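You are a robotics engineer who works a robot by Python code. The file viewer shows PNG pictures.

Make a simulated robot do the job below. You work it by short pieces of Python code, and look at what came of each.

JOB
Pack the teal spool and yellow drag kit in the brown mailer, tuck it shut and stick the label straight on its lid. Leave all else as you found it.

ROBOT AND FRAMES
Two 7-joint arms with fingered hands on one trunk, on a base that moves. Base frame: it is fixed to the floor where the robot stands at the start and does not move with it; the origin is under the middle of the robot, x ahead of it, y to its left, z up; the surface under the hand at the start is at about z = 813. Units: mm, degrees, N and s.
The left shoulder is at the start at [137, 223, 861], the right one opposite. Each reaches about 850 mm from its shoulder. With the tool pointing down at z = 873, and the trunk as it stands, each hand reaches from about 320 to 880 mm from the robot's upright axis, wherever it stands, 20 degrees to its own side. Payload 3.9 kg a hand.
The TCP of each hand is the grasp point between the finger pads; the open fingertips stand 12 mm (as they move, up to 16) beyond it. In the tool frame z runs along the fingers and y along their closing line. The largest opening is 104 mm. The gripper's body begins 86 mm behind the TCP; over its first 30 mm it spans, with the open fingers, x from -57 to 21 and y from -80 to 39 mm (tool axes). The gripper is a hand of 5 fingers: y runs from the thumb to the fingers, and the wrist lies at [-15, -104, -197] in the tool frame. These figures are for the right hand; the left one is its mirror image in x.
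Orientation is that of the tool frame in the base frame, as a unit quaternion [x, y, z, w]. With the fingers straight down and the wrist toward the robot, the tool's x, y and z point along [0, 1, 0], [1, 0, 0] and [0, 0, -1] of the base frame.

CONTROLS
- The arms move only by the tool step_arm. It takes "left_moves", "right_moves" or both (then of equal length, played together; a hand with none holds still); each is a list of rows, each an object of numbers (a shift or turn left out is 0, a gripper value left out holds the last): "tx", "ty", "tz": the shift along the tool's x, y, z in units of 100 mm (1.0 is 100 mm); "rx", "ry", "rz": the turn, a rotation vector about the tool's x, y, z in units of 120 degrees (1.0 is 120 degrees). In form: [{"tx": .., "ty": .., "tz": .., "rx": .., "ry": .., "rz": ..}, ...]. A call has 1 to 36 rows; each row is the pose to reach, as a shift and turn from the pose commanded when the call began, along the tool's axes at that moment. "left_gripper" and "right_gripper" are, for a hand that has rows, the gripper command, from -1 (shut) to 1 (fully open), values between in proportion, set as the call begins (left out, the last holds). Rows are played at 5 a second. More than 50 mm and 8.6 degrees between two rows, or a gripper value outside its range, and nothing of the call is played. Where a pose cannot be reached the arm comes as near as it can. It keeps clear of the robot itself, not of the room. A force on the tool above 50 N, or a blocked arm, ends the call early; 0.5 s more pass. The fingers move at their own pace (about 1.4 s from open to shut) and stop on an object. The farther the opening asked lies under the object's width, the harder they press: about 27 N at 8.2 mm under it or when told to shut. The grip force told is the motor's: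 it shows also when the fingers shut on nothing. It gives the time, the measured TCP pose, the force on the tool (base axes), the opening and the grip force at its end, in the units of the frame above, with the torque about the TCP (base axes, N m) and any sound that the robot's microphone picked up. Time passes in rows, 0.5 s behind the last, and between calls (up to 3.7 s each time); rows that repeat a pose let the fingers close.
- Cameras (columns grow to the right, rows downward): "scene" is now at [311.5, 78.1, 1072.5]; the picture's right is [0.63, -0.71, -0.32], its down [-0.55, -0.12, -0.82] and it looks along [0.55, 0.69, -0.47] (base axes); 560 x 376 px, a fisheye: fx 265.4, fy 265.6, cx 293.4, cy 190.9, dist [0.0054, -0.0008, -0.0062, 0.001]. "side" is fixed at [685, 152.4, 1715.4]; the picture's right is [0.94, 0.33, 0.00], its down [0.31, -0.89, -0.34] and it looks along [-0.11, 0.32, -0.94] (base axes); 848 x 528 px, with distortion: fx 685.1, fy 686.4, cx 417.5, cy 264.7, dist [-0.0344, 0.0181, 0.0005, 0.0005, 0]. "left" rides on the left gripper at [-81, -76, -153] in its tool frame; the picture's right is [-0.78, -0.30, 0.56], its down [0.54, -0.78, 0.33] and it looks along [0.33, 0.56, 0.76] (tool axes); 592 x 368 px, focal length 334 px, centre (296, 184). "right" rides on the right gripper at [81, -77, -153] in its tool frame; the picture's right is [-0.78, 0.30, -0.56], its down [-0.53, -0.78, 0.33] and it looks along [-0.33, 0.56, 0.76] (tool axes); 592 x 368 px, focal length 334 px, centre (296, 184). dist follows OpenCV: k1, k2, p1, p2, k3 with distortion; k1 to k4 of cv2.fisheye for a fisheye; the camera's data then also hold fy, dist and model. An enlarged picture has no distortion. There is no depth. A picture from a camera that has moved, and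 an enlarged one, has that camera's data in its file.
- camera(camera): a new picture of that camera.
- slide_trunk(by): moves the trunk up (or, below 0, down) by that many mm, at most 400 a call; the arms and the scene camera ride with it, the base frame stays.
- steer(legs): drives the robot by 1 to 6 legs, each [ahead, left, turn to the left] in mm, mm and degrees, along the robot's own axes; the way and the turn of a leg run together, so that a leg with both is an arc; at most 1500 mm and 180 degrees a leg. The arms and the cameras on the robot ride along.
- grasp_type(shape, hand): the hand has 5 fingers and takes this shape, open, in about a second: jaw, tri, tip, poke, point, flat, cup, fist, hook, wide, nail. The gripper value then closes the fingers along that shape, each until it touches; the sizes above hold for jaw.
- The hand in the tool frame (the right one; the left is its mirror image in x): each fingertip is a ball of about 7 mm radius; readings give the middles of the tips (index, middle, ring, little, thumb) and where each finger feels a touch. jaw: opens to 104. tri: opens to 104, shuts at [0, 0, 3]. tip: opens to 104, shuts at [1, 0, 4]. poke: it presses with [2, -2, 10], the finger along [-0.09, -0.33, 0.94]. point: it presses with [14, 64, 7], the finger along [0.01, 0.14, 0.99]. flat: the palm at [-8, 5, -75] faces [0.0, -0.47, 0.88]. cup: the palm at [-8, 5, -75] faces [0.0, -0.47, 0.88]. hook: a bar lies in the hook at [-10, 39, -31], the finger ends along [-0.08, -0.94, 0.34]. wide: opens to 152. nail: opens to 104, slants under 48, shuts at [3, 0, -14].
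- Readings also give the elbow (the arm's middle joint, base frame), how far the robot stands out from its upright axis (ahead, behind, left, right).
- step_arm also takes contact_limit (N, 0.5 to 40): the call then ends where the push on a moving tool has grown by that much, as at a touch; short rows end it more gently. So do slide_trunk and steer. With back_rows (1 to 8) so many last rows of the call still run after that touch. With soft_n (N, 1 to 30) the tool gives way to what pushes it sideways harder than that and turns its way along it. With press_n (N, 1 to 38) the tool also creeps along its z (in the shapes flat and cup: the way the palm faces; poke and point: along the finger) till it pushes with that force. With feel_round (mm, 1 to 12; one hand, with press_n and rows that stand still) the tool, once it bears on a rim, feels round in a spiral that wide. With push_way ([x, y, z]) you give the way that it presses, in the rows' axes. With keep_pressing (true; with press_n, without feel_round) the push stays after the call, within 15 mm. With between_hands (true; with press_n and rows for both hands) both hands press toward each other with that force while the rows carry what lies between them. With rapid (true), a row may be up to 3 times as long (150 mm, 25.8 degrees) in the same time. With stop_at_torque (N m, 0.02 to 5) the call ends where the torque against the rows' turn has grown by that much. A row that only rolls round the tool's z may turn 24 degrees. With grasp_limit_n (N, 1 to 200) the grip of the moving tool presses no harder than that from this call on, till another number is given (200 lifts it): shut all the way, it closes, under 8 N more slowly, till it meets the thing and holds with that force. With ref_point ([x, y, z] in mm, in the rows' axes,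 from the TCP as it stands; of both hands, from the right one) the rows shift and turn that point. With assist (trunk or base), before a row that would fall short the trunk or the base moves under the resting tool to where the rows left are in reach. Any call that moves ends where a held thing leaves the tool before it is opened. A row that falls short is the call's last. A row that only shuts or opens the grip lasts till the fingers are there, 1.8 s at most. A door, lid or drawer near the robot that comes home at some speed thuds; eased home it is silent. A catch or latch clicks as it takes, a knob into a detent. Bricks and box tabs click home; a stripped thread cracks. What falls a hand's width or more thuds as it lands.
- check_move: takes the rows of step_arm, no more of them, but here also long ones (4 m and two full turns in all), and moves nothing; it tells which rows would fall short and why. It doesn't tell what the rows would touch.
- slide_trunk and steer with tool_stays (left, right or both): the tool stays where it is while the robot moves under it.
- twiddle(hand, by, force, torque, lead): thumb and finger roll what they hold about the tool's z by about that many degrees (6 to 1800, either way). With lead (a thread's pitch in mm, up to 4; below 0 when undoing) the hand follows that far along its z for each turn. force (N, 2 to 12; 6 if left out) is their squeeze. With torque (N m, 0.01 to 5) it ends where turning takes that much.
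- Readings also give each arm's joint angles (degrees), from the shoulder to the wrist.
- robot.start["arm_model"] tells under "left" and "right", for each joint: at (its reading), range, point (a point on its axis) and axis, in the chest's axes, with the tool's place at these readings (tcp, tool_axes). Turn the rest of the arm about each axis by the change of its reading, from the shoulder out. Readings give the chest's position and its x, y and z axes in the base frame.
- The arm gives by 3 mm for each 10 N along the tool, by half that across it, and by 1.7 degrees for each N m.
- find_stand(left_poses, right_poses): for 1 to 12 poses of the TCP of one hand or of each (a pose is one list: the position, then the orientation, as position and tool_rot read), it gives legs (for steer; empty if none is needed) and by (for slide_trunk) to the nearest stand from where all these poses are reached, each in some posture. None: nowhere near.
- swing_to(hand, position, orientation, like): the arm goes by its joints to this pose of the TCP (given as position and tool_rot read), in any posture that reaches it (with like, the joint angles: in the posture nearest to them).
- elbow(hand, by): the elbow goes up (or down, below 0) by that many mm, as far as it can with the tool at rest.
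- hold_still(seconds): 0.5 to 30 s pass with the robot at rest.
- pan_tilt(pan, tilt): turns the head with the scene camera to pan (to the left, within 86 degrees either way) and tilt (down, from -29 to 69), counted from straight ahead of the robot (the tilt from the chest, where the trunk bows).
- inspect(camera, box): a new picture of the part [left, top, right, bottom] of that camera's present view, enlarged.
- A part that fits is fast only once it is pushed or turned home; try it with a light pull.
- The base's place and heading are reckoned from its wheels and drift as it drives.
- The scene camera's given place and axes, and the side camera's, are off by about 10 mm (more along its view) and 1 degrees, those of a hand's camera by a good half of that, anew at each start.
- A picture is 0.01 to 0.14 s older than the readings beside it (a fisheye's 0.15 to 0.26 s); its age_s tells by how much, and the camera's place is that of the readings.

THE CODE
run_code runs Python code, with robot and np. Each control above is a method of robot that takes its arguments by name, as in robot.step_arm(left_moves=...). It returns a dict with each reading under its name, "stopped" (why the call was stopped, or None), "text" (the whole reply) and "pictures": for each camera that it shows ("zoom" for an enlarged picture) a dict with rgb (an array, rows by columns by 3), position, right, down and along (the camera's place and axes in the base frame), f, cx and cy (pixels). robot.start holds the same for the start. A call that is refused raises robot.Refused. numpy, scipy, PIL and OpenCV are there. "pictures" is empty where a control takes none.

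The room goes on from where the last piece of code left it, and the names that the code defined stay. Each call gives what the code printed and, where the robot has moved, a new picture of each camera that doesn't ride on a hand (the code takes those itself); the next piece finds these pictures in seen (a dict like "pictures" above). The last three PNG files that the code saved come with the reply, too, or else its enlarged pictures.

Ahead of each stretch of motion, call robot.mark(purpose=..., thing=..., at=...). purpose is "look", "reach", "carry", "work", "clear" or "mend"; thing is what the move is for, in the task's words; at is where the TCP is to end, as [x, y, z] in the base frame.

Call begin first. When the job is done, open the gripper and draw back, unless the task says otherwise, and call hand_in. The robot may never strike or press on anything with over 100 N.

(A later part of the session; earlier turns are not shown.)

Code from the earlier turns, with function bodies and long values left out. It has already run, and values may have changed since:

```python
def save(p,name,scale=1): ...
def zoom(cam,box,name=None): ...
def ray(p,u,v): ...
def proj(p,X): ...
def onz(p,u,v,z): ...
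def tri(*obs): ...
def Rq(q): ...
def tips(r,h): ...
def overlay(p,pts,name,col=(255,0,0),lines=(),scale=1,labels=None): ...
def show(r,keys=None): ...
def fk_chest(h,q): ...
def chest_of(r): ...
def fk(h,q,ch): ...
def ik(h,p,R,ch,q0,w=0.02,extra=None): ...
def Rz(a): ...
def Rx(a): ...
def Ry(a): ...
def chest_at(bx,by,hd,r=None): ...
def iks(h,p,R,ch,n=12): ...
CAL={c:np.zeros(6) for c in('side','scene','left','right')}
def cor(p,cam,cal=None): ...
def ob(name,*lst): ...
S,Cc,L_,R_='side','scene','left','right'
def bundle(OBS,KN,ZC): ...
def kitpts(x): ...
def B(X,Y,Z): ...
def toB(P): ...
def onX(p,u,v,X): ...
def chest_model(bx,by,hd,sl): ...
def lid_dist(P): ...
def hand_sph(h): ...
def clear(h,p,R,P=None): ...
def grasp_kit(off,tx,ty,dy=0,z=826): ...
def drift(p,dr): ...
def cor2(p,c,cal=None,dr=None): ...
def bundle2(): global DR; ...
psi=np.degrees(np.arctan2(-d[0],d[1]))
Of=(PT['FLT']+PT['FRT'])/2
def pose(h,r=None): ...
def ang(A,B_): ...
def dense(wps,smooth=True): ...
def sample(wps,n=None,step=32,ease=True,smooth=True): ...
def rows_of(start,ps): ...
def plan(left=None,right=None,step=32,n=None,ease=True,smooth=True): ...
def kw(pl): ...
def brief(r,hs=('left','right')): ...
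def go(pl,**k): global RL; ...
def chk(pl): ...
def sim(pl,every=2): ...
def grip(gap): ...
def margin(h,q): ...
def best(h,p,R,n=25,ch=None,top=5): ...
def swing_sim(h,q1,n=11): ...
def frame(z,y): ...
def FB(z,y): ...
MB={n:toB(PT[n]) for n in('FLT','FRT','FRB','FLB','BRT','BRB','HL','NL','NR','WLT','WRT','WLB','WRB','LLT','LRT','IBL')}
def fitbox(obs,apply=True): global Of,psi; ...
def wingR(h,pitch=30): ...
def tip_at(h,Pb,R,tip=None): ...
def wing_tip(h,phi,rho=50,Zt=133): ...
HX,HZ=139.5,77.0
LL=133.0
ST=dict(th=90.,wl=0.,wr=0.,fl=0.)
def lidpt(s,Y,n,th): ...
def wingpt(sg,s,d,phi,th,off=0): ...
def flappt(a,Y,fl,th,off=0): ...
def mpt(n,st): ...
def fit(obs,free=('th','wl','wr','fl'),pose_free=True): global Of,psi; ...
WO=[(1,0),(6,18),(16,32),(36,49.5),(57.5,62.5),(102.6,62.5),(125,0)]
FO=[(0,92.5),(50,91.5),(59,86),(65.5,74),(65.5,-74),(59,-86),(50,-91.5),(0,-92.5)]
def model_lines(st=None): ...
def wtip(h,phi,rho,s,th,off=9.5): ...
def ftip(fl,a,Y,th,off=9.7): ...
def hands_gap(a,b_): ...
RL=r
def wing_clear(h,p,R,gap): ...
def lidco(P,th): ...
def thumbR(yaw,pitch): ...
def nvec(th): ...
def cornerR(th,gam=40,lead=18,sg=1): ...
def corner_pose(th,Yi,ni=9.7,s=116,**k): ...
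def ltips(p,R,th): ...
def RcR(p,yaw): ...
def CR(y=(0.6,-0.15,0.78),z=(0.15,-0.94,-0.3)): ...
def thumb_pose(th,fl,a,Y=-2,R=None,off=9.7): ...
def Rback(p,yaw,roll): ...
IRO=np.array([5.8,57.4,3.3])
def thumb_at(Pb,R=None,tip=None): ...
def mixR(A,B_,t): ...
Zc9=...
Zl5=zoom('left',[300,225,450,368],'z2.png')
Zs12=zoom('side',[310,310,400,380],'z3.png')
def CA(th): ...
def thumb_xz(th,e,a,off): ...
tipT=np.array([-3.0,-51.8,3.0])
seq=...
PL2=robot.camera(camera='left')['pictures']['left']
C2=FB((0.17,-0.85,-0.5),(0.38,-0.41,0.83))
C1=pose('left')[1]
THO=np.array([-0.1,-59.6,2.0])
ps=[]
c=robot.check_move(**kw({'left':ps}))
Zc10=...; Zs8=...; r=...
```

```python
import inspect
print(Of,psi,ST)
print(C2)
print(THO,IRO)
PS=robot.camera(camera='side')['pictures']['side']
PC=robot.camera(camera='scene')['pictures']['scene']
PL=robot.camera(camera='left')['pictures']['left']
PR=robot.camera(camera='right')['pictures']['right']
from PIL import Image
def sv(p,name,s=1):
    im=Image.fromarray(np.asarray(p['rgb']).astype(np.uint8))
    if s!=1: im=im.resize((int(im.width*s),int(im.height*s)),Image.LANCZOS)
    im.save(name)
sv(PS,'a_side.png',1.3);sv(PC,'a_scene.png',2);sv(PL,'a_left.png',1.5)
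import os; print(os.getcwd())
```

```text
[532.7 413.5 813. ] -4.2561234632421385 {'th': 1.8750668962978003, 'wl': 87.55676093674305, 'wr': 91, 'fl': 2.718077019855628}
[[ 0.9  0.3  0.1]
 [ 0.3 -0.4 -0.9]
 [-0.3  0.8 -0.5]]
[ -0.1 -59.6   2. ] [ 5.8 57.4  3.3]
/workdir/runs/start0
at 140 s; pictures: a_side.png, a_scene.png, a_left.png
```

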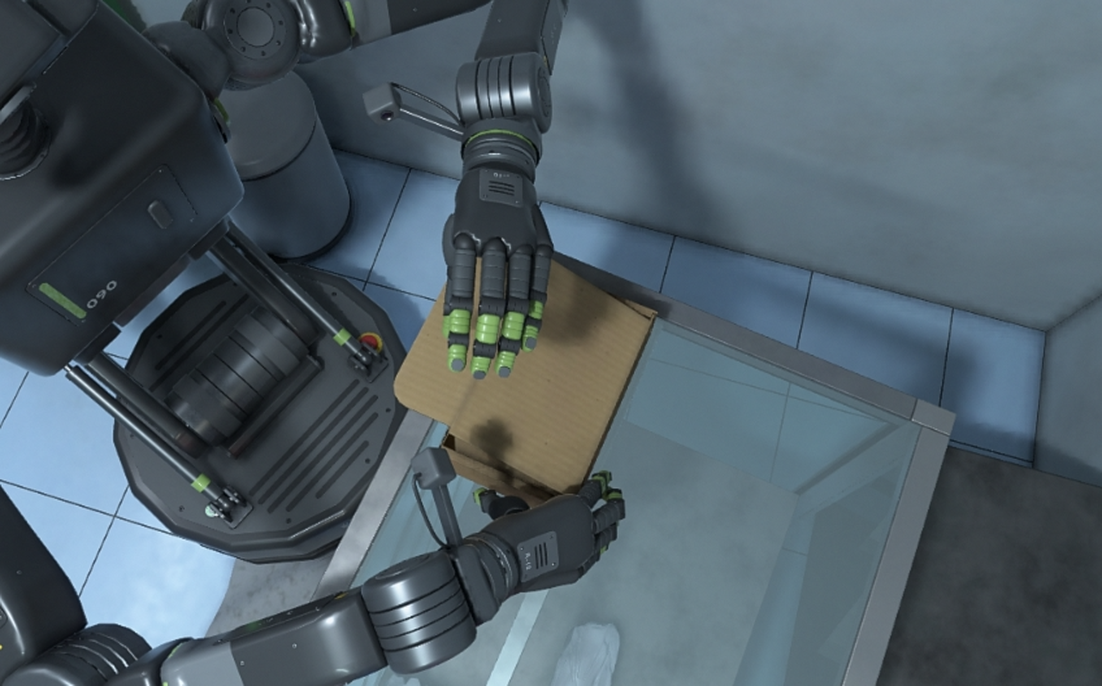

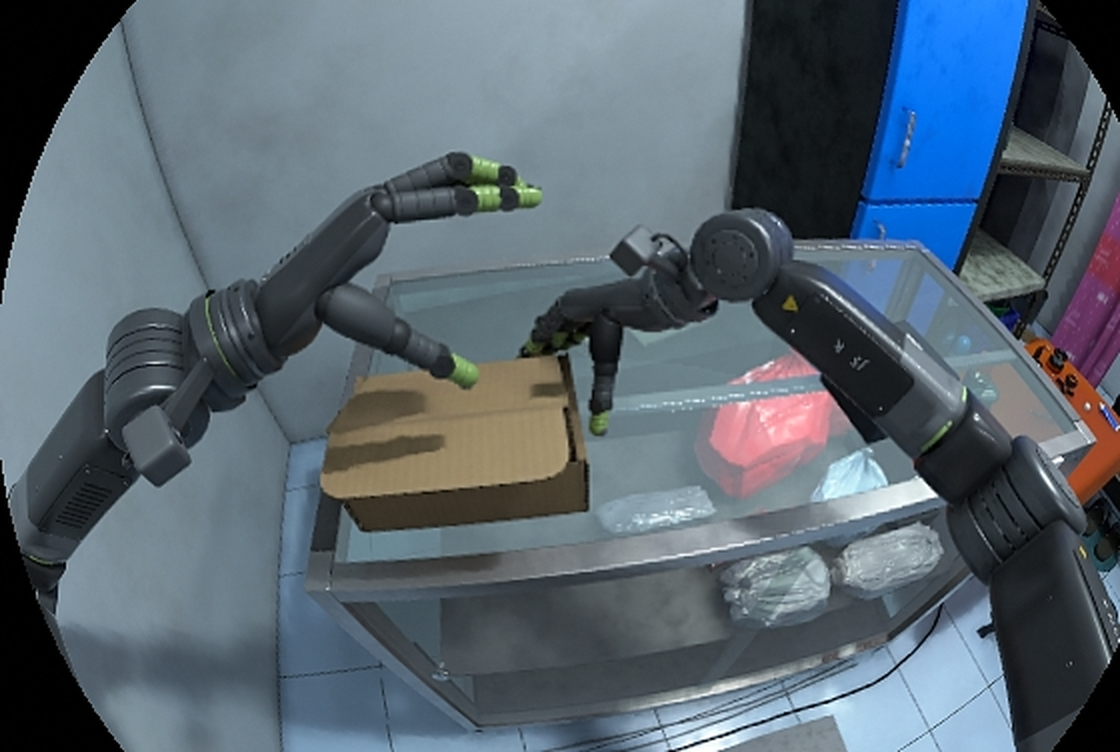

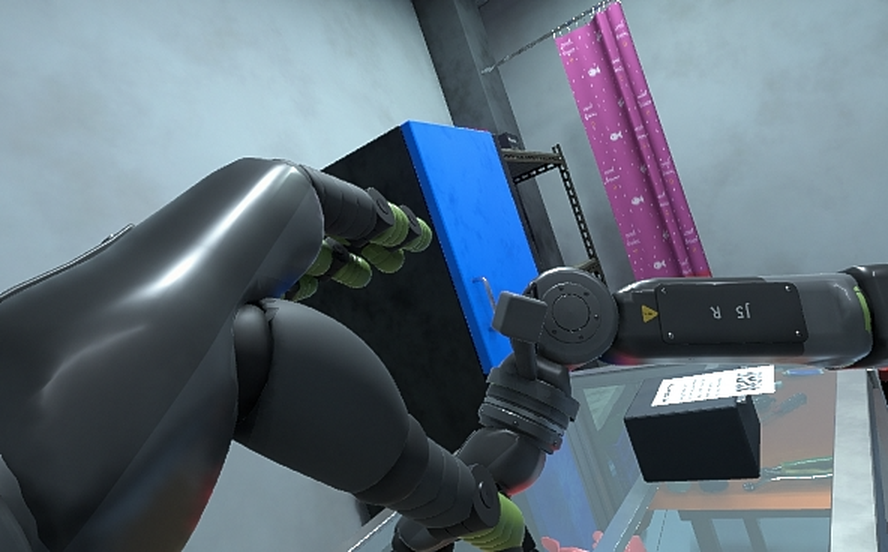

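```python
Zc=zoom('scene',[150,165,310,272],'z_c.png')
Zs=zoom('side',[290,180,530,400],'z_s.png')
sv(PR,'a_right.png',1.5)
print(Zc['rgb'].shape,Zs['rgb'].shape)
print(HX,HZ,LL,FO,WO)
```

```text
(560, 560, 3) (527, 848, 3)
139.5 77.0 133.0 [(0, 92.5), (50, 91.5), (59, 86), (65.5, 74), (65.5, -74), (59, -86), (50, -91.5), (0, -92.5)] [(1, 0), (6, 18), (16, 32), (36, 49.5), (57.5, 62.5), (102.6, 62.5), (125, 0)]
at 140 s; pictures: z_c.png, z_s.png, a_right.png
```

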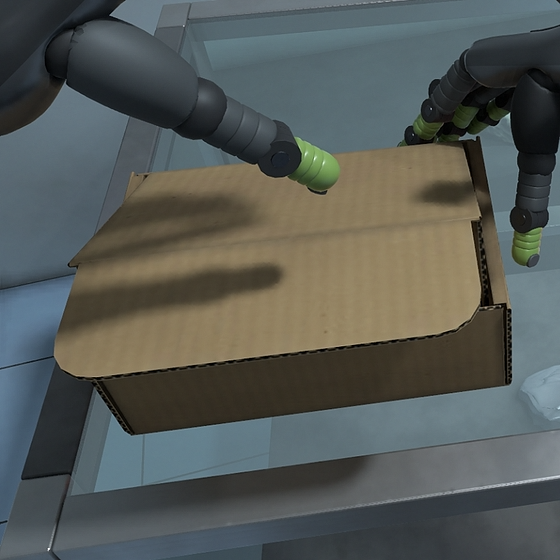

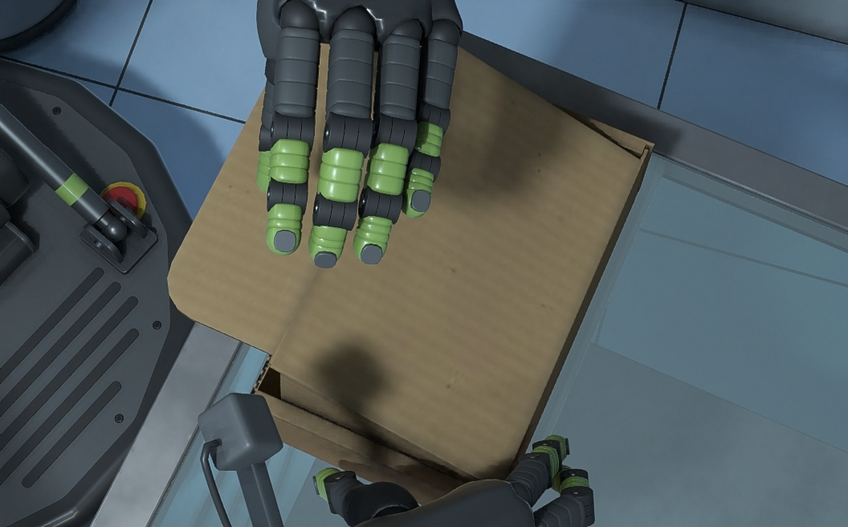

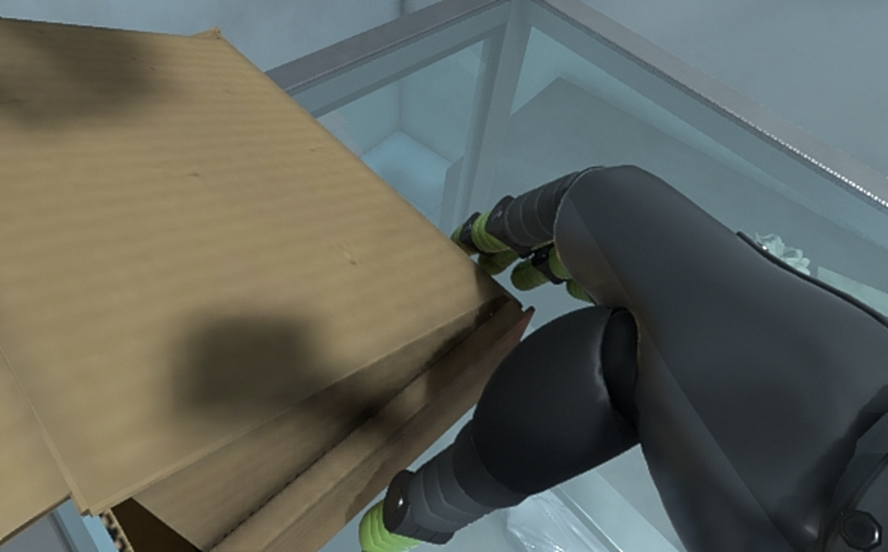

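```python
print(CAL.keys(),S,Cc,L_,R_,MB)
ST['th']=18;ST['fl']=18
obs=[('FRT',Cc,Zc,511,307),('FRB',Cc,Zc,510,384),('FLB',Cc,Zc,132,435),('LRT',Cc,Zc,481,219),('LLT',Cc,Zc,68,265),('BRT',Cc,Zc,481,138),('BLT',Cc,Zc,132,173),('FTL',Cc,Zc,78,378),('FTR',Cc,Zc,451,333),
('BLT',S,Zs,653,145),('LRT',S,Zs,273,366),('FRT',S,Zs,254,391),('FTR',S,Zs,168,274),
('BLT',R_,PR,218/1.5,29/1.5),('BRT',R_,PR,535/1.5,309/1.5),('LRT',R_,PR,90/1.5,514/1.5)]
fit(obs,free=('th','fl'))
overlay(cor(Zc,Cc),[],'o_c.png',lines=model_lines(),scale=1.5)
overlay(cor(Zs,S),[],'o_s.png',lines=model_lines())
overlay(cor(PR,R_),[],'o_r.png',lines=model_lines(),scale=1.5)
for h in('left','right'): print(h,[toB(p).round(1) for p in tips(RL,h)])
```

```text
dict_keys(['side', 'scene', 'left', 'right']) side scene left right {'FLT': array([ -0. , 108.7,  75.8]), 'FRT': array([   0. , -108.7,   76.8]), 'FRB': array([   0.6, -108.6,    2. ]), 'FLB': array([  0.3, 108.2,   2.3]), 'BRT': array([ 141.1, -109. ,   74.2]), 'BRB': array([ 141.3, -108.1,    0.2]), 'HL': array([136.6,  98.1,  77.4]), 'NL': array([ 1.8, 11.2, 75.3]), 'NR': array([  1.6, -11.3,  74.3]), 'WLT': array([139.1, 160.5, 179.4]), 'WRT': array([ 138.8, -160. ,  179.9]), 'WLB': array([140.5, 161.6, 132.2]), 'WRB': array([ 138.2, -160.7,  135.2]), 'LLT': array([139.5,  97.5, 208.5]), 'LRT': array([138.8, -96.9, 209.3]), 'IBL': array([134.6,  99.4,   6.5])}
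box [532.1 412.8  -4.6] moved [-0.6 -0.7 -0.3] {'th': 22.8, 'wl': 87.6, 'wr': 91, 'fl': 21.3} res [0.8 1.3 0.7 0.7 2.4 0.6 0.9 5.  1.9 1.1 1.5 6.4 3.7 3.5 1.8 0.8]
left [array([ 34.5, -84. , 301.8]), array([ 49.7, -78.5, 296.2]), array([ 65.2, -71. , 294.7]), array([ 73.2, -46.5, 297.4]), array([ -4.8, -32.1, 202.2])]
right [array([156.7, -62.5,  56.2]), array([164.8, -73.9,  46.8]), array([172.7, -89. ,  40.8]), array([ 183. , -109.9,   49.9]), array([  57.4, -126.6,   54.8])]
at 140 s; pictures: o_c.png, o_s.png, o_r.png
```

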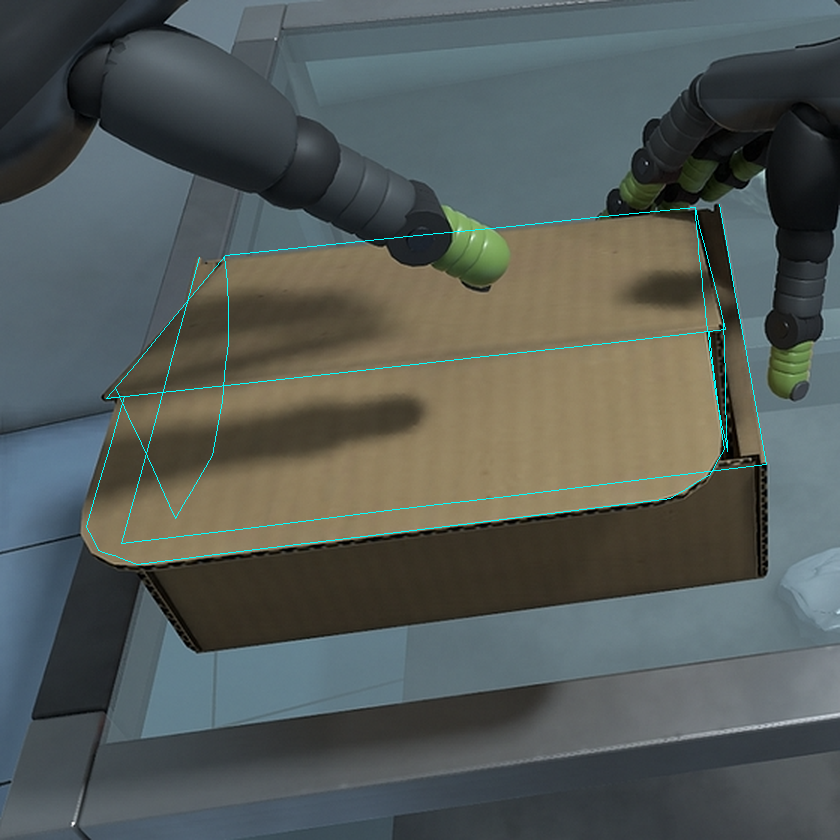

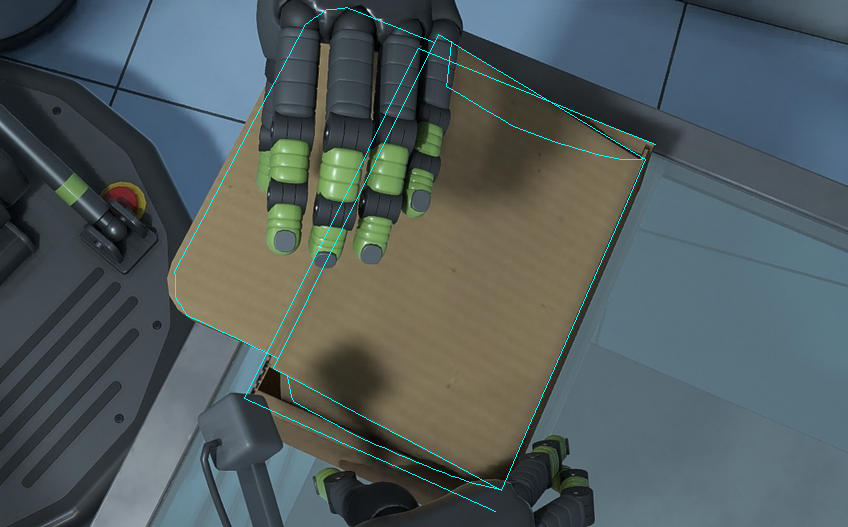

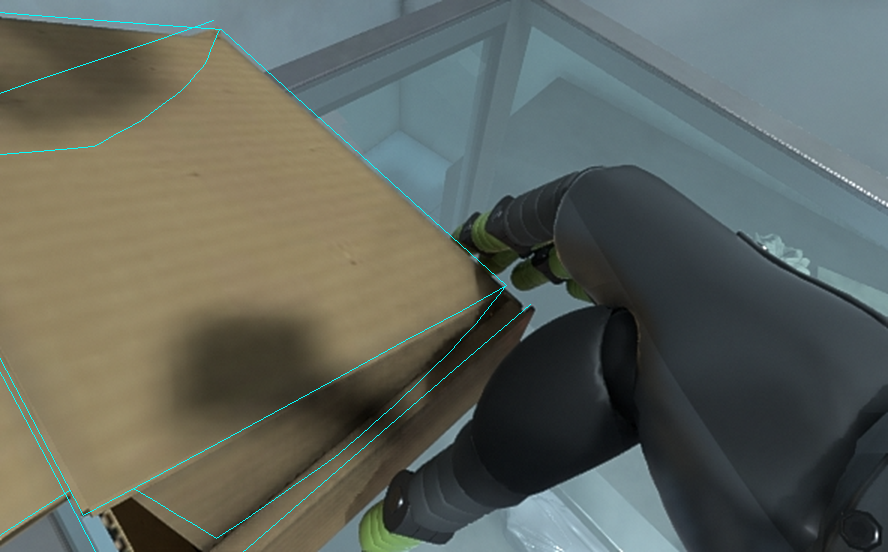

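```python
r=robot.camera(camera='right'); print(r.keys()); print(r['text'])
Zs2=zoom('side',[295,290,385,375],'z_s2.png')
Zc2=zoom('scene',[240,190,310,260],'z_c2.png')
Zr2=zoom('right',[0,260,170,368],'z_r2.png')
overlay(cor(Zs2,S),[],'o_s.png',lines=model_lines())
overlay(cor(Zc2,Cc),[],'o_c.png',lines=model_lines(),scale=1.5)
overlay(cor(Zr2,R_),[],'o_r.png',lines=model_lines(),scale=1.3)
```

```text
dict_keys(['stopped', 'text', 'taken', 'pictures'])
taken
at 140 s; pictures: o_s.png, o_c.png, o_r.png
```

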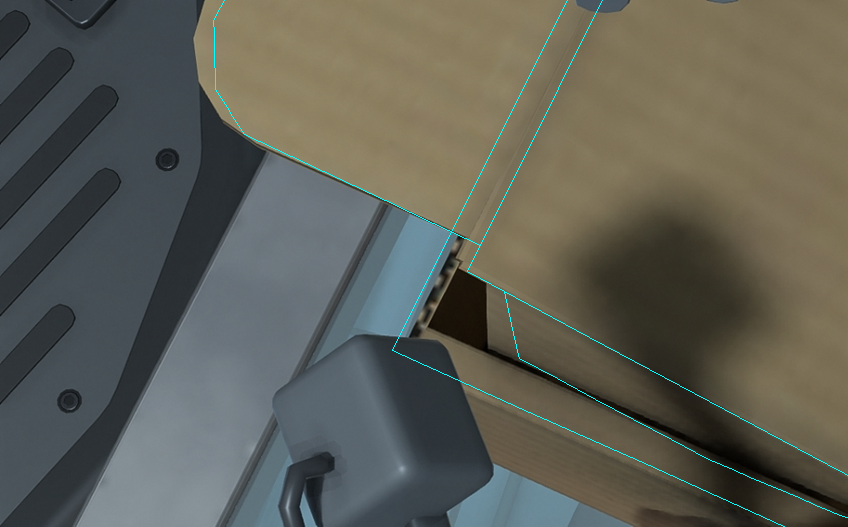

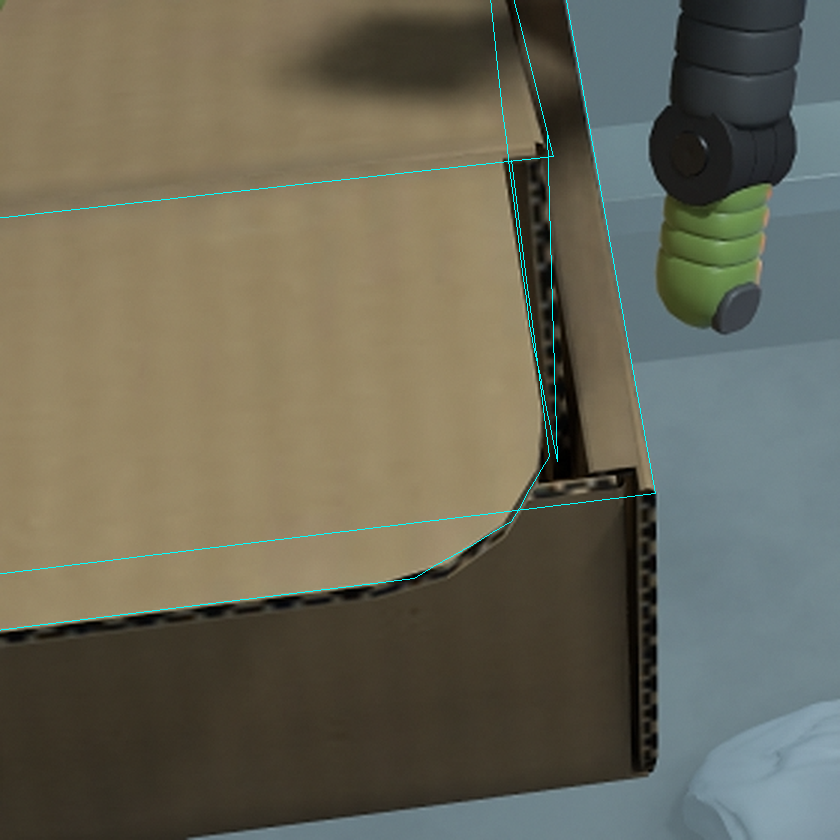

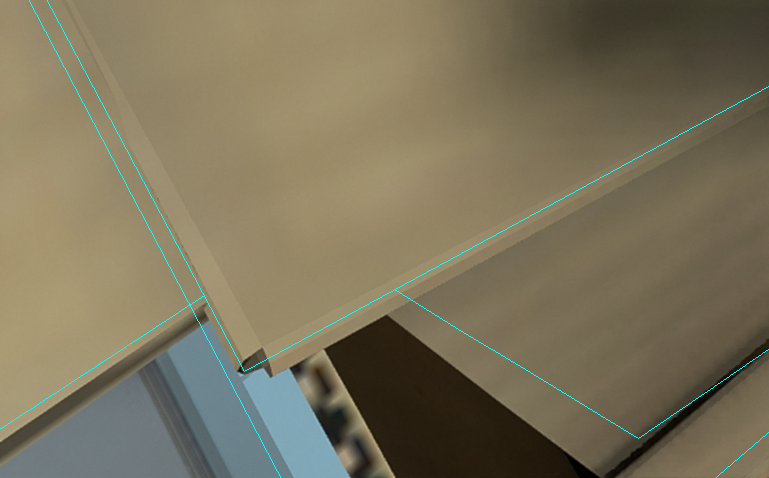

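```python
obs=[('FRT',Cc,Zc2,655/1.5,493/1.5),('FRB',Cc,Zc2,655/1.5,772/1.5),('FLB',Cc,Zc,132,435),('LRT',Cc,Zc2,546/1.5,150/1.5),('LLT',Cc,Zc,68,265),('BRT',Cc,Zc,481,138),('BLT',Cc,Zc,132,173),
('BLT',S,Zs,653,145),('LRT',S,Zs2,460,267),
('BLT',R_,PR,218/1.5,29/1.5),('BRT',R_,PR,535/1.5,309/1.5),('LRT',R_,Zr2,262/1.3,355/1.3)]
fit(obs,free=('th',))
def tri2(a):
    A=np.zeros((3,3));b=np.zeros(3);rs=[]
    for c,p,u,v in a:
        o,d=ray(cor(p,c),u,v);M=np.eye(3)-np.outer(d,d);A+=M;b+=M@o;rs.append((o,M))
    X=np.linalg.solve(A,b); return toB(X).round(1),[round(float(np.linalg.norm(M@(X-o))),1) for o,M in rs]
print('tipR',tri2([(S,Zs2,194,40),(Cc,Zc2,375/1.5,585/1.5)]))
print('v2',tri2([(S,Zs2,199,82),(Cc,Zc2,445/1.5,563/1.5)]))
print('v3',tri2([(S,Zs2,222,120),(Cc,Zc2,503/1.5,527/1.5)]))
print('LRT',tri2([(S,Zs2,460,267),(Cc,Zc2,546/1.5,150/1.5),(R_,Zr2,262/1.3,355/1.3)]))
print('flap root',tri2([(S,Zs2,455,234),(Cc,Zc2,503/1.5,160/1.5),(R_,Zr2,200/1.3,303/1.3)]))
print(CA(23),CA(24))
print(RL['text'])
```

```text
box [532.  412.7  -4.6] moved [-0.1 -0.1 -0. ] {'th': 23.2, 'wl': 87.6, 'wr': 91, 'fl': 21.3} res [0.4 1.5 0.6 0.3 2.3 0.4 1.1 1.1 2.6 3.4 1.7 0.3]
tipR (array([-49.6, -74. , 129.6]), [4.7, 4.7])
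v2 (array([-45.6, -81.4, 127.1]), [3.8, 3.8])
v3 (array([-39.1, -87.3, 124.4]), [2.3, 2.3])
LRT (array([ 17. , -97.5, 129.4]), [1.5, 0.6, 1.3])
flap root (array([ 14.8, -92.2, 130.2]), [2.8, 1.3, 2.4])
[ 16.  127.8] [ 17.  129.9]
time: 140.0
left_position: [544.2, 357.1, 1065.4]
left_tool_rot: [0.846, 0.18, -0.041, 0.501]
left_force: [0.3, 0.2, -0.4]
left_torque: [-0.02, 0.0, 0.0]
left_finger_gap: 102.9
left_gripper_force: 0.0
left_shape: jaw
left_fingertips: [[-6.0, 59.8, 3.8], [11.1, 58.7, 4.6], [28.1, 60.3, 1.8], [42.9, 55.6, -19.0], [0.7, -59.0, 1.9]]
left_joint angles: [58.3, 70.2, -29.3, 134.5, 77.4, -17.6, 29.4]
left_elbow: [417.9, 844.1, 955.4]
right_position: [633.7, 306.9, 868.5]
right_tool_rot: [0.516, 0.816, 0.139, -0.218]
right_force: [-0.3, 0.9, -0.1]
right_torque: [0.02, 0.03, -0.01]
right_finger_gap: 104.0
right_gripper_force: 0.0
right_shape: jaw
right_fingertips: [[6.2, 58.1, 2.9], [-10.5, 59.4, 4.1], [-28.2, 58.7, 0.8], [-43.8, 57.2, -18.7], [0.5, -59.9, 1.0]]
right_joint angles: [85.8, 14.3, -63.0, 77.6, -93.1, 65.2, -160.0]
right_elbow: [339.3, 4.4, 942.6]
left joints allow a turn about the tool's z of: [0.0, 0.0]
trunk travel left (down, up): [-152.0, 239.0]
robot x, y, heading: [82.7, 405.4, -19.7]
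stands out: [637.0, 431.0, 606.0, 363.0]
chest position: [110.1, 394.7, 1032.6]
chest axes: [[0.92, -0.3349, -0.2038], [0.3418, 0.9398, -0.0013], [0.1919, -0.0684, 0.979]]
head pan, tilt: [8.0, 32.0]
at 140 s; pictures: none, as the robot has not moved
```

```python
print('v1',tri2([(S,Zs2,194,40),(Cc,Zc2,445/1.5,563/1.5)]))
print('v2',tri2([(S,Zs2,199,82),(Cc,Zc2,503/1.5,527/1.5)]))
print('v3',tri2([(S,Zs2,222,120),(Cc,Zc2,533/1.5,478/1.5)]))
Zs3=zoom('side',[420,340,500,410])
overlay(cor(Zs3,S),tips(RL,'right'),'o_s.png',lines=model_lines())
Zr3=zoom('right',[270,100,420,230])
overlay(cor(Zr3,R_),tips(RL,'right'),'o_r.png',lines=model_lines(),scale=1.3)
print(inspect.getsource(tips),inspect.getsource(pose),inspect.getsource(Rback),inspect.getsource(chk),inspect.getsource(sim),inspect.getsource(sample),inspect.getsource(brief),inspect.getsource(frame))
print(Rz(psi).T@C2, '\n',Rz(psi).T@pose('right')[1],'\n',Rz(psi).T@Rback(60,24,0))
```

```text
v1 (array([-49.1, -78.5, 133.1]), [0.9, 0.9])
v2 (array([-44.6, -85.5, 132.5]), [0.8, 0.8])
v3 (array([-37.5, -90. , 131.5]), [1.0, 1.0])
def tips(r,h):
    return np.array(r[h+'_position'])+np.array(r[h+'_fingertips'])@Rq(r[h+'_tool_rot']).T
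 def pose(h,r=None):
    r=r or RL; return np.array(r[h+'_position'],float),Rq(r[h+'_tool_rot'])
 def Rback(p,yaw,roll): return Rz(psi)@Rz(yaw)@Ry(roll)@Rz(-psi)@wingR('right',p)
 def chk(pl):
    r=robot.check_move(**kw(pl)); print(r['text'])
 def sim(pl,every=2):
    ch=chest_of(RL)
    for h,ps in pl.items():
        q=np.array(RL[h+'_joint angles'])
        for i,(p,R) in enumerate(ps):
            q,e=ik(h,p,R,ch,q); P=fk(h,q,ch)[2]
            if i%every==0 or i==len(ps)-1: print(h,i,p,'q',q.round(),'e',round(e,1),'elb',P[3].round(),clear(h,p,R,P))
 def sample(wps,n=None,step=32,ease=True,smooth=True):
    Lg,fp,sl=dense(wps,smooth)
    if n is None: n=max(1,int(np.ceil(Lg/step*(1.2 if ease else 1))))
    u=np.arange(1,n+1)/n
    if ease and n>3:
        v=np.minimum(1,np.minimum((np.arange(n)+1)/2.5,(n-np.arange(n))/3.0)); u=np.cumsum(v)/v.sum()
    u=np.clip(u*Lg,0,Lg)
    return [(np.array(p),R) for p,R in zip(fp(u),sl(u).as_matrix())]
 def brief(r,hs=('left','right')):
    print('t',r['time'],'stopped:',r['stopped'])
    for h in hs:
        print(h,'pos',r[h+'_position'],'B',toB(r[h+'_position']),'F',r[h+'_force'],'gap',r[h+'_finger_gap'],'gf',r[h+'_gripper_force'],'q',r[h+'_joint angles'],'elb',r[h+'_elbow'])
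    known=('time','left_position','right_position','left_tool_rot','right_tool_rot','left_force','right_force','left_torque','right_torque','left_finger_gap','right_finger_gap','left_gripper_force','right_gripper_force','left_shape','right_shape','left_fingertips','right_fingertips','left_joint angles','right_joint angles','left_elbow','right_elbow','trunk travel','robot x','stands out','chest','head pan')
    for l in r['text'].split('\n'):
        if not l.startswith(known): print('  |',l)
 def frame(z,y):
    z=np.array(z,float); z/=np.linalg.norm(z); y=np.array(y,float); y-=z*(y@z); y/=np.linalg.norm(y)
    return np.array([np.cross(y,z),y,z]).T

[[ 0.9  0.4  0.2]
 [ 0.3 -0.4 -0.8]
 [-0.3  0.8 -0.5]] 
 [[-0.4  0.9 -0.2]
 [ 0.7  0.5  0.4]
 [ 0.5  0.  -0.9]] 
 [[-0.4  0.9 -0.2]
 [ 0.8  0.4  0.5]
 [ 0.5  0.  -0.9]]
at 140 s; pictures: o_s.png, o_r.png
```

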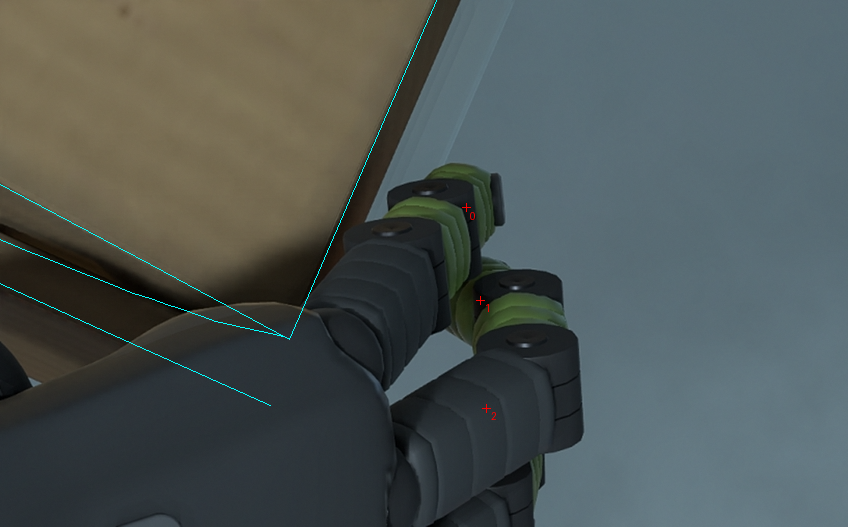

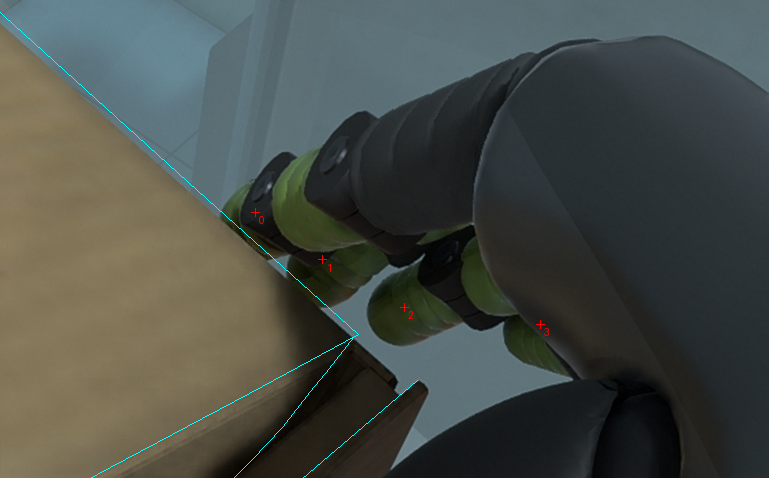

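```python
ST['th']=23.2; ST['fl']=21.7
pR,RR=pose('right'); print('cam R',toB(pR+RR@np.array([81,-77,-153])))
RRb=RR
tr=[tip_at('right',(148.3,-61,55),RRb,IRO)]
Yt=-38
tl=[thumb_at(p,C2,THO) for p in[(-42,-35,178),(-66,Yt,145),(-63,Yt,132.5),(-50,Yt,130)]]
pl=plan(left=tl,right=tr,step=14)
print(len(pl['left'])); sim(pl,3); chk(pl)
for p,R in pl['left']: print(toB(p+R@THO).round(1))
p,R=thumb_at((-3,Yt,116),C2,THO)
for t in RL['left_fingertips']: print(toB(p+R@np.array(t)))
```

```text
cam R [  46.1 -141.3  228.4]
10
left 0 [ 539.1  357.1 1063. ] q [ 57.  71. -29. 135.  76. -17.  30.] e 0.0 elb [415. 845. 956.] (67, 8, 158)
left 3 [ 508.2  356.8 1041.6] q [ 47.  72. -23. 141.  65. -16.  40.] e 1.9 elb [400. 853. 947.] (98, 8, 179)
left 6 [ 483.8  355.8 1009.1] q [ 56.  79. -44. 141.  44.  -2.  57.] e 17.6 elb [389. 868. 981.] (122, 8, 173)
left 9 [499.7 354.5 993.4] q [ 47.  76. -37. 141.  19.  -4.  78.] e 7.1 elb [388. 865. 962.] (106, 8, 173)
right 0 [633.3 307.  868.5] q [  86.   14.  -63.   77.  -93.   65. -160.] e 0.0 elb [341.   6. 945.] (-12, 9, 71)
right 3 [630.6 307.8 868.2] q [  86.   14.  -63.   78.  -93.   65. -160.] e 0.0 elb [340.   5. 945.] (-13, 9, 72)
right 6 [627.7 308.7 868. ] q [  85.   15.  -63.   79.  -94.   65. -159.] e 0.0 elb [339.   3. 944.] (-12, 9, 73)
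right 9 [625.8 309.3 867.9] q [  85.   15.  -63.   79.  -94.   65. -159.] e 0.0 elb [338.   2. 943.] (-10, 9, 74)
left hand would fall short: row 6, 7, 8, 9 (row 6: joint 4 at its end (1 is at the shoulder); short by 15.0 mm and 0.0 degrees; another posture of the arm reaches the last pose; with assist the robot looks for a place from which the rows are in reach)
left fingertips at the last pose, as now bent (base frame): [[516.0, 324.0, 1041.0], [532.0, 328.0, 1036.0], [548.0, 335.0, 1034.0], [558.0, 357.0, 1037.0], [480.0, 379.0, 942.0]]
right fingertips at the last pose, as now bent (base frame): [[676.0, 341.0, 869.0], [684.0, 329.0, 860.0], [691.0, 314.0, 854.0], [699.0, 292.0, 864.0], [573.0, 284.0, 867.0]]
[-10.7 -32.5 199.5]
[-20.5 -33.2 194.2]
[-31.7 -34.1 186.7]
[-41.7 -35.  178.3]
[-52.  -36.1 168.6]
[-61.5 -37.2 157.6]
[-66.  -38.  145.8]
[-63.1 -38.  132.6]
[-55.8 -38.  130.3]
[-50. -38. 130.]
[ 37.7 -90.3 215.5]
[ 52.9 -84.8 209.9]
[ 68.4 -77.4 208.3]
[ 76.4 -52.8 211.1]
[ -2.1 -37.9 116.3]
at 140 s; pictures: scene, side
```

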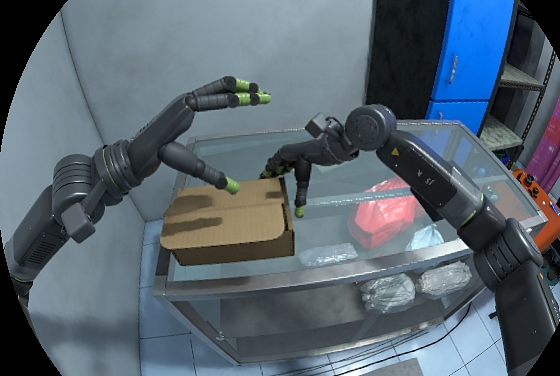

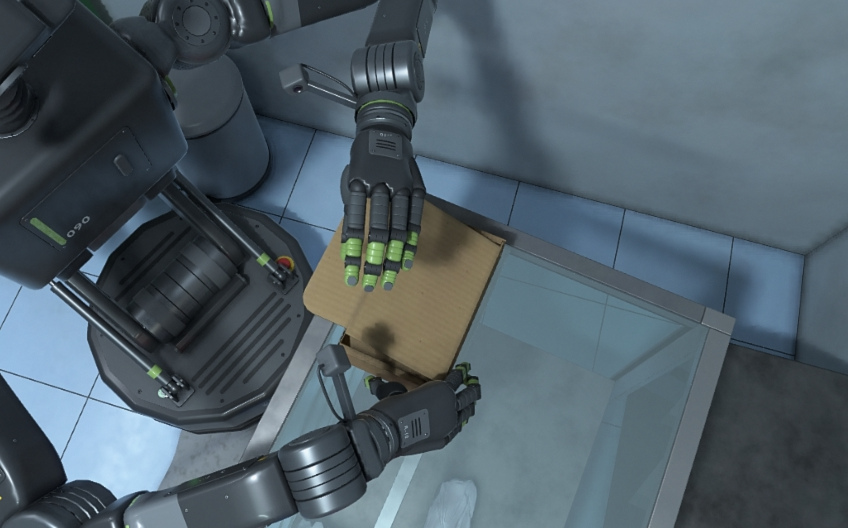

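```python
np.set_printoptions(precision=2,suppress=True,linewidth=160)
print(Rz(psi).T@C2)
ch=chest_of(RL); q0=np.array(RL['left_joint angles'])
for zx in(0.15,0,-0.15,-0.3):
  for zz in(-0.3,-0.5,-0.65):
    for yx in(0.2,0.45,0.65):
        z=np.array([zx,-np.sqrt(1-zx*zx-zz*zz),zz]); R=FB(z,(yx,0,np.sqrt(1-yx*yx)))
        out=[]
        q=q0
        for P in[(-65,-40,133),(-30,-40,124)]:
            p,_=thumb_at(P,R,THO); q,e=ik('left',p,R,ch,q); out.append((q.round(),round(e,1)))
        Rb=Rz(psi).T@R; sh=Rb@np.array([0,-0.25,0.97])
        print(zx,zz,yx,out[0][0],out[0][1],out[1][0],'normal',round(np.degrees(np.arctan2(sh[0],-sh[2]))),'heel',(Rb@np.array([45,-5,-118])).round(),(Rb@np.array([52,35,-102])).round())
```

```text
[[ 0.91  0.38  0.18]
 [ 0.34 -0.41 -0.85]
 [-0.25  0.83 -0.5 ]]
0.15 -0.3 0.2 [ 36.  78. -37. 141.  67.  18.  19.] 4.2 [ 42.  75. -42. 135.  59.  18.  27.] normal 9 heel [ 24. 122.  22.] [43. 98. 53.]
0.15 -0.3 0.45 [ 38.  79. -40. 141.  90.  18.   9.] 11.6 [ 40.  76. -40. 138.  96.  16.   3.] normal 3 heel [ 18. 124.  12.] [ 47. 104.  38.]
0.15 -0.3 0.65 [ 46.  81. -50. 141. 108.  19.   4.] 18.5 [ 52.  79. -54. 140. 123.  21. -12.] normal -3 heel [ 11. 126.   4.] [ 46. 108.  24.]
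0.15 -0.5 0.2 [ 35.  70. -22. 141.  95. -10.  -2.] 10.8 [ 37.  68. -24. 137.  89. -11.   1.] normal 6 heel [ 23. 115.  46.] [44. 86. 71.]
0.15 -0.5 0.45 [ 36.  72. -24. 141.  56. -11.  49.] 19.0 [ 33.  65. -20. 140.  49. -18.  51.] normal 1 heel [ 17. 120.  37.] [47. 95. 56.]
0.15 -0.5 0.65 [ 34.  70. -21. 141.  51. -19.  65.] 25.9 [ 32.  64. -18. 141.  40. -27.  70.] normal -3 heel [  9. 122.  30.] [ 45. 102.  44.]
0.15 -0.65 0.2 [ 59.  72. -39. 141.  75. -21.  26.] 12.9 [ 57.  70. -39. 138.  68. -21.  29.] normal 4 heel [ 22. 106.  65.] [45. 74. 82.]
0.15 -0.65 0.45 [ 59.  71. -37. 141.  63. -28.  52.] 21.5 [ 53.  68. -34. 141.  50. -32.  58.] normal -1 heel [ 14. 112.  56.] [46. 86. 69.]
0.15 -0.65 0.65 [ 60.  71. -37. 141.  59. -36.  66.] 27.6 [ 57.  69. -37. 141.  45. -38.  74.] normal -4 heel [  6. 116.  50.] [44. 95. 58.]
0 -0.3 0.2 [ 51.  78. -51. 136.  45.  23.  45.] 0.0 [ 56.  75. -56. 129.  37.  26.  54.] normal -6 heel [ 43. 117.  22.] [58. 90. 53.]
0 -0.3 0.45 [ 42.  78. -41. 139.  67.  15.  35.] 0.0 [ 51.  76. -50. 131.  54.  17.  49.] normal -13 heel [ 37. 120.  11.] [62. 95. 37.]
0 -0.3 0.65 [ 45.  80. -46. 141. 107.  13.   9.] 0.1 [ 48.  76. -48. 134.  89.  11.  26.] normal -20 heel [ 30. 123.   3.] [ 62. 100.  22.]
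0 -0.5 0.2 [ 30.  55.  -9. 138. 106. -29. -15.] 0.0 [ 32.  50. -10. 131. 109. -34. -22.] normal -5 heel [ 43. 110.  46.] [59. 77. 70.]
0 -0.5 0.45 [ 43.  74. -31. 141.  75.  -8.  33.] 0.0 [ 39.  66. -25. 133.  96. -15.   8.] normal -11 heel [ 36. 116.  36.] [63. 86. 55.]
0 -0.5 0.65 [ 35.  69. -20. 141.  63. -21.  55.] 5.9 [ 39.  67. -24. 136.  65. -20.  50.] normal -15 heel [ 29. 120.  29.] [62. 94. 41.]
0 -0.65 0.2 [ 51.  67. -29. 138.  98. -26.   2.] 0.0 [ 50.  62. -28. 131. 104. -30.  -8.] normal -5 heel [ 42. 100.  64.] [59. 64. 82.]
0 -0.65 0.45 [ 54.  70. -33. 141.  71. -28.  42.] 0.4 [ 55.  67. -35. 134.  79. -27.  31.] normal -10 heel [ 35. 109.  55.] [63. 77. 67.]
0 -0.65 0.65 [ 55.  69. -32. 141.  65. -36.  61.] 7.3 [ 54.  67. -34. 136.  63. -35.  58.] normal -14 heel [ 26. 114.  49.] [61. 88. 54.]
-0.15 -0.3 0.2 [ 62.  76. -60. 130.  28.  31.  65.] 0.0 [ 65.  72. -63. 122.  24.  34.  70.] normal -19 heel [ 61. 109.  22.] [72. 80. 53.]
-0.15 -0.3 0.45 [ 61.  77. -60. 132.  40.  22.  67.] 0.0 [ 65.  74. -64. 125.  33.  25.  74.] normal -27 heel [ 56. 113.  11.] [77. 84. 37.]
-0.15 -0.3 0.65 [ 58.  78. -57. 135.  55.  13.  64.] 0.1 [ 67.  76. -66. 127.  44.  16.  75.] normal -33 heel [ 49. 117.   3.] [77. 89. 21.]
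-0.15 -0.5 0.2 [ 33.  45.  -7. 131. 116. -45. -24.] 0.0 [ 36.  43.  -9. 123. 118. -49. -30.] normal -15 heel [ 61. 101.  46.] [71. 66. 70.]
-0.15 -0.5 0.45 [ 34.  57. -14. 134. 108. -30.  -2.] 0.0 [ 37.  53. -15. 127. 111. -35.  -9.] normal -21 heel [ 55. 108.  35.] [77. 75. 54.]
-0.15 -0.5 0.65 [ 47.  72. -33. 136.  92. -16.  29.] 0.0 [ 46.  66. -31. 129. 102. -21.  17.] normal -26 heel [ 48. 114.  28.] [77. 83. 39.]
-0.15 -0.65 0.2 [ 47.  54. -20. 131. 113. -43. -16.] 0.0 [ 48.  51. -21. 124. 115. -47. -22.] normal -12 heel [61. 90. 64.] [71. 51. 82.]
-0.15 -0.65 0.45 [ 54.  65. -32. 134.  99. -31.  14.] 0.0 [ 54.  61. -32. 127. 104. -34.   6.] normal -18 heel [ 55. 100.  54.] [77. 65. 65.]
-0.15 -0.65 0.65 [ 58.  68. -36. 137.  81. -34.  46.] 0.0 [ 58.  65. -37. 130.  86. -34.  36.] normal -23 heel [ 46. 108.  47.] [76. 77. 51.]
-0.3 -0.3 0.2 [ 69.  72. -66. 123.  19.  40.  77.] 0.0 [ 71.  68. -67. 115.  16.  44.  80.] normal -31 heel [78. 97. 22.] [83. 67. 53.]
-0.3 -0.3 0.45 [ 27.  36.  -2. 126. 121. -48. -21.] 0.0 [ 31.  34.  -4. 118. 123. -52. -25.] normal -37 heel [ 73. 102.  11.] [89. 71. 37.]
-0.3 -0.3 0.65 [ 26.  44.  -6. 128. 116. -37.  -4.] 0.0 [ 30.  41.  -8. 121. 118. -42.  -8.] normal -43 heel [ 67. 107.   3.] [90. 76. 21.]
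-0.3 -0.5 0.2 [ 38.  40.  -9. 124. 124. -56. -31.] 0.0 [ 41.  38. -10. 116. 125. -60. -35.] normal -23 heel [78. 88. 46.] [82. 52. 70.]
-0.3 -0.5 0.45 [ 38.  48. -13. 127. 118. -44. -12.] 0.0 [ 41.  45. -14. 119. 119. -49. -17.] normal -29 heel [74. 96. 35.] [89. 60. 54.]
-0.3 -0.5 0.65 [ 42.  59. -22. 130. 110. -33.  10.] 0.0 [ 44.  55. -23. 122. 113. -38.   4.] normal -35 heel [ 66. 104.  27.] [90. 69. 38.]
-0.3 -0.65 0.2 [ 49.  46. -19. 123. 122. -57. -25.] 0.0 [ 51.  43. -20. 115. 123. -61. -30.] normal -19 heel [78. 75. 64.] [80. 36. 82.]
-0.3 -0.65 0.45 [ 53.  55. -26. 127. 113. -45.  -2.] 0.0 [ 53.  52. -27. 119. 115. -49.  -8.] normal -26 heel [74. 88. 53.] [89. 48. 64.]
-0.3 -0.65 0.65 [ 60.  63. -36. 130. 101. -39.  26.] 0.0 [ 59.  59. -36. 122. 104. -42.  19.] normal -31 heel [65. 98. 46.] [90. 62. 49.]
at 140 s; pictures: none, as the robot has not moved
```

```python
Zh=zoom('scene',[90,70,280,230]); overlay(cor(Zh,Cc),tips(RL,'left'),'o_c.png',scale=1.6)
Zh2=zoom('side',[320,90,450,300]); overlay(cor(Zh2,S),tips(RL,'left'),'o_s.png',scale=1.3)
PL=robot.camera(camera='left')['pictures']['left']; overlay(cor(PL,L_),tips(RL,'left'),'o_l.png',scale=1.6)
```

```text
at 140 s; pictures: o_c.png, o_s.png, o_l.png
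```

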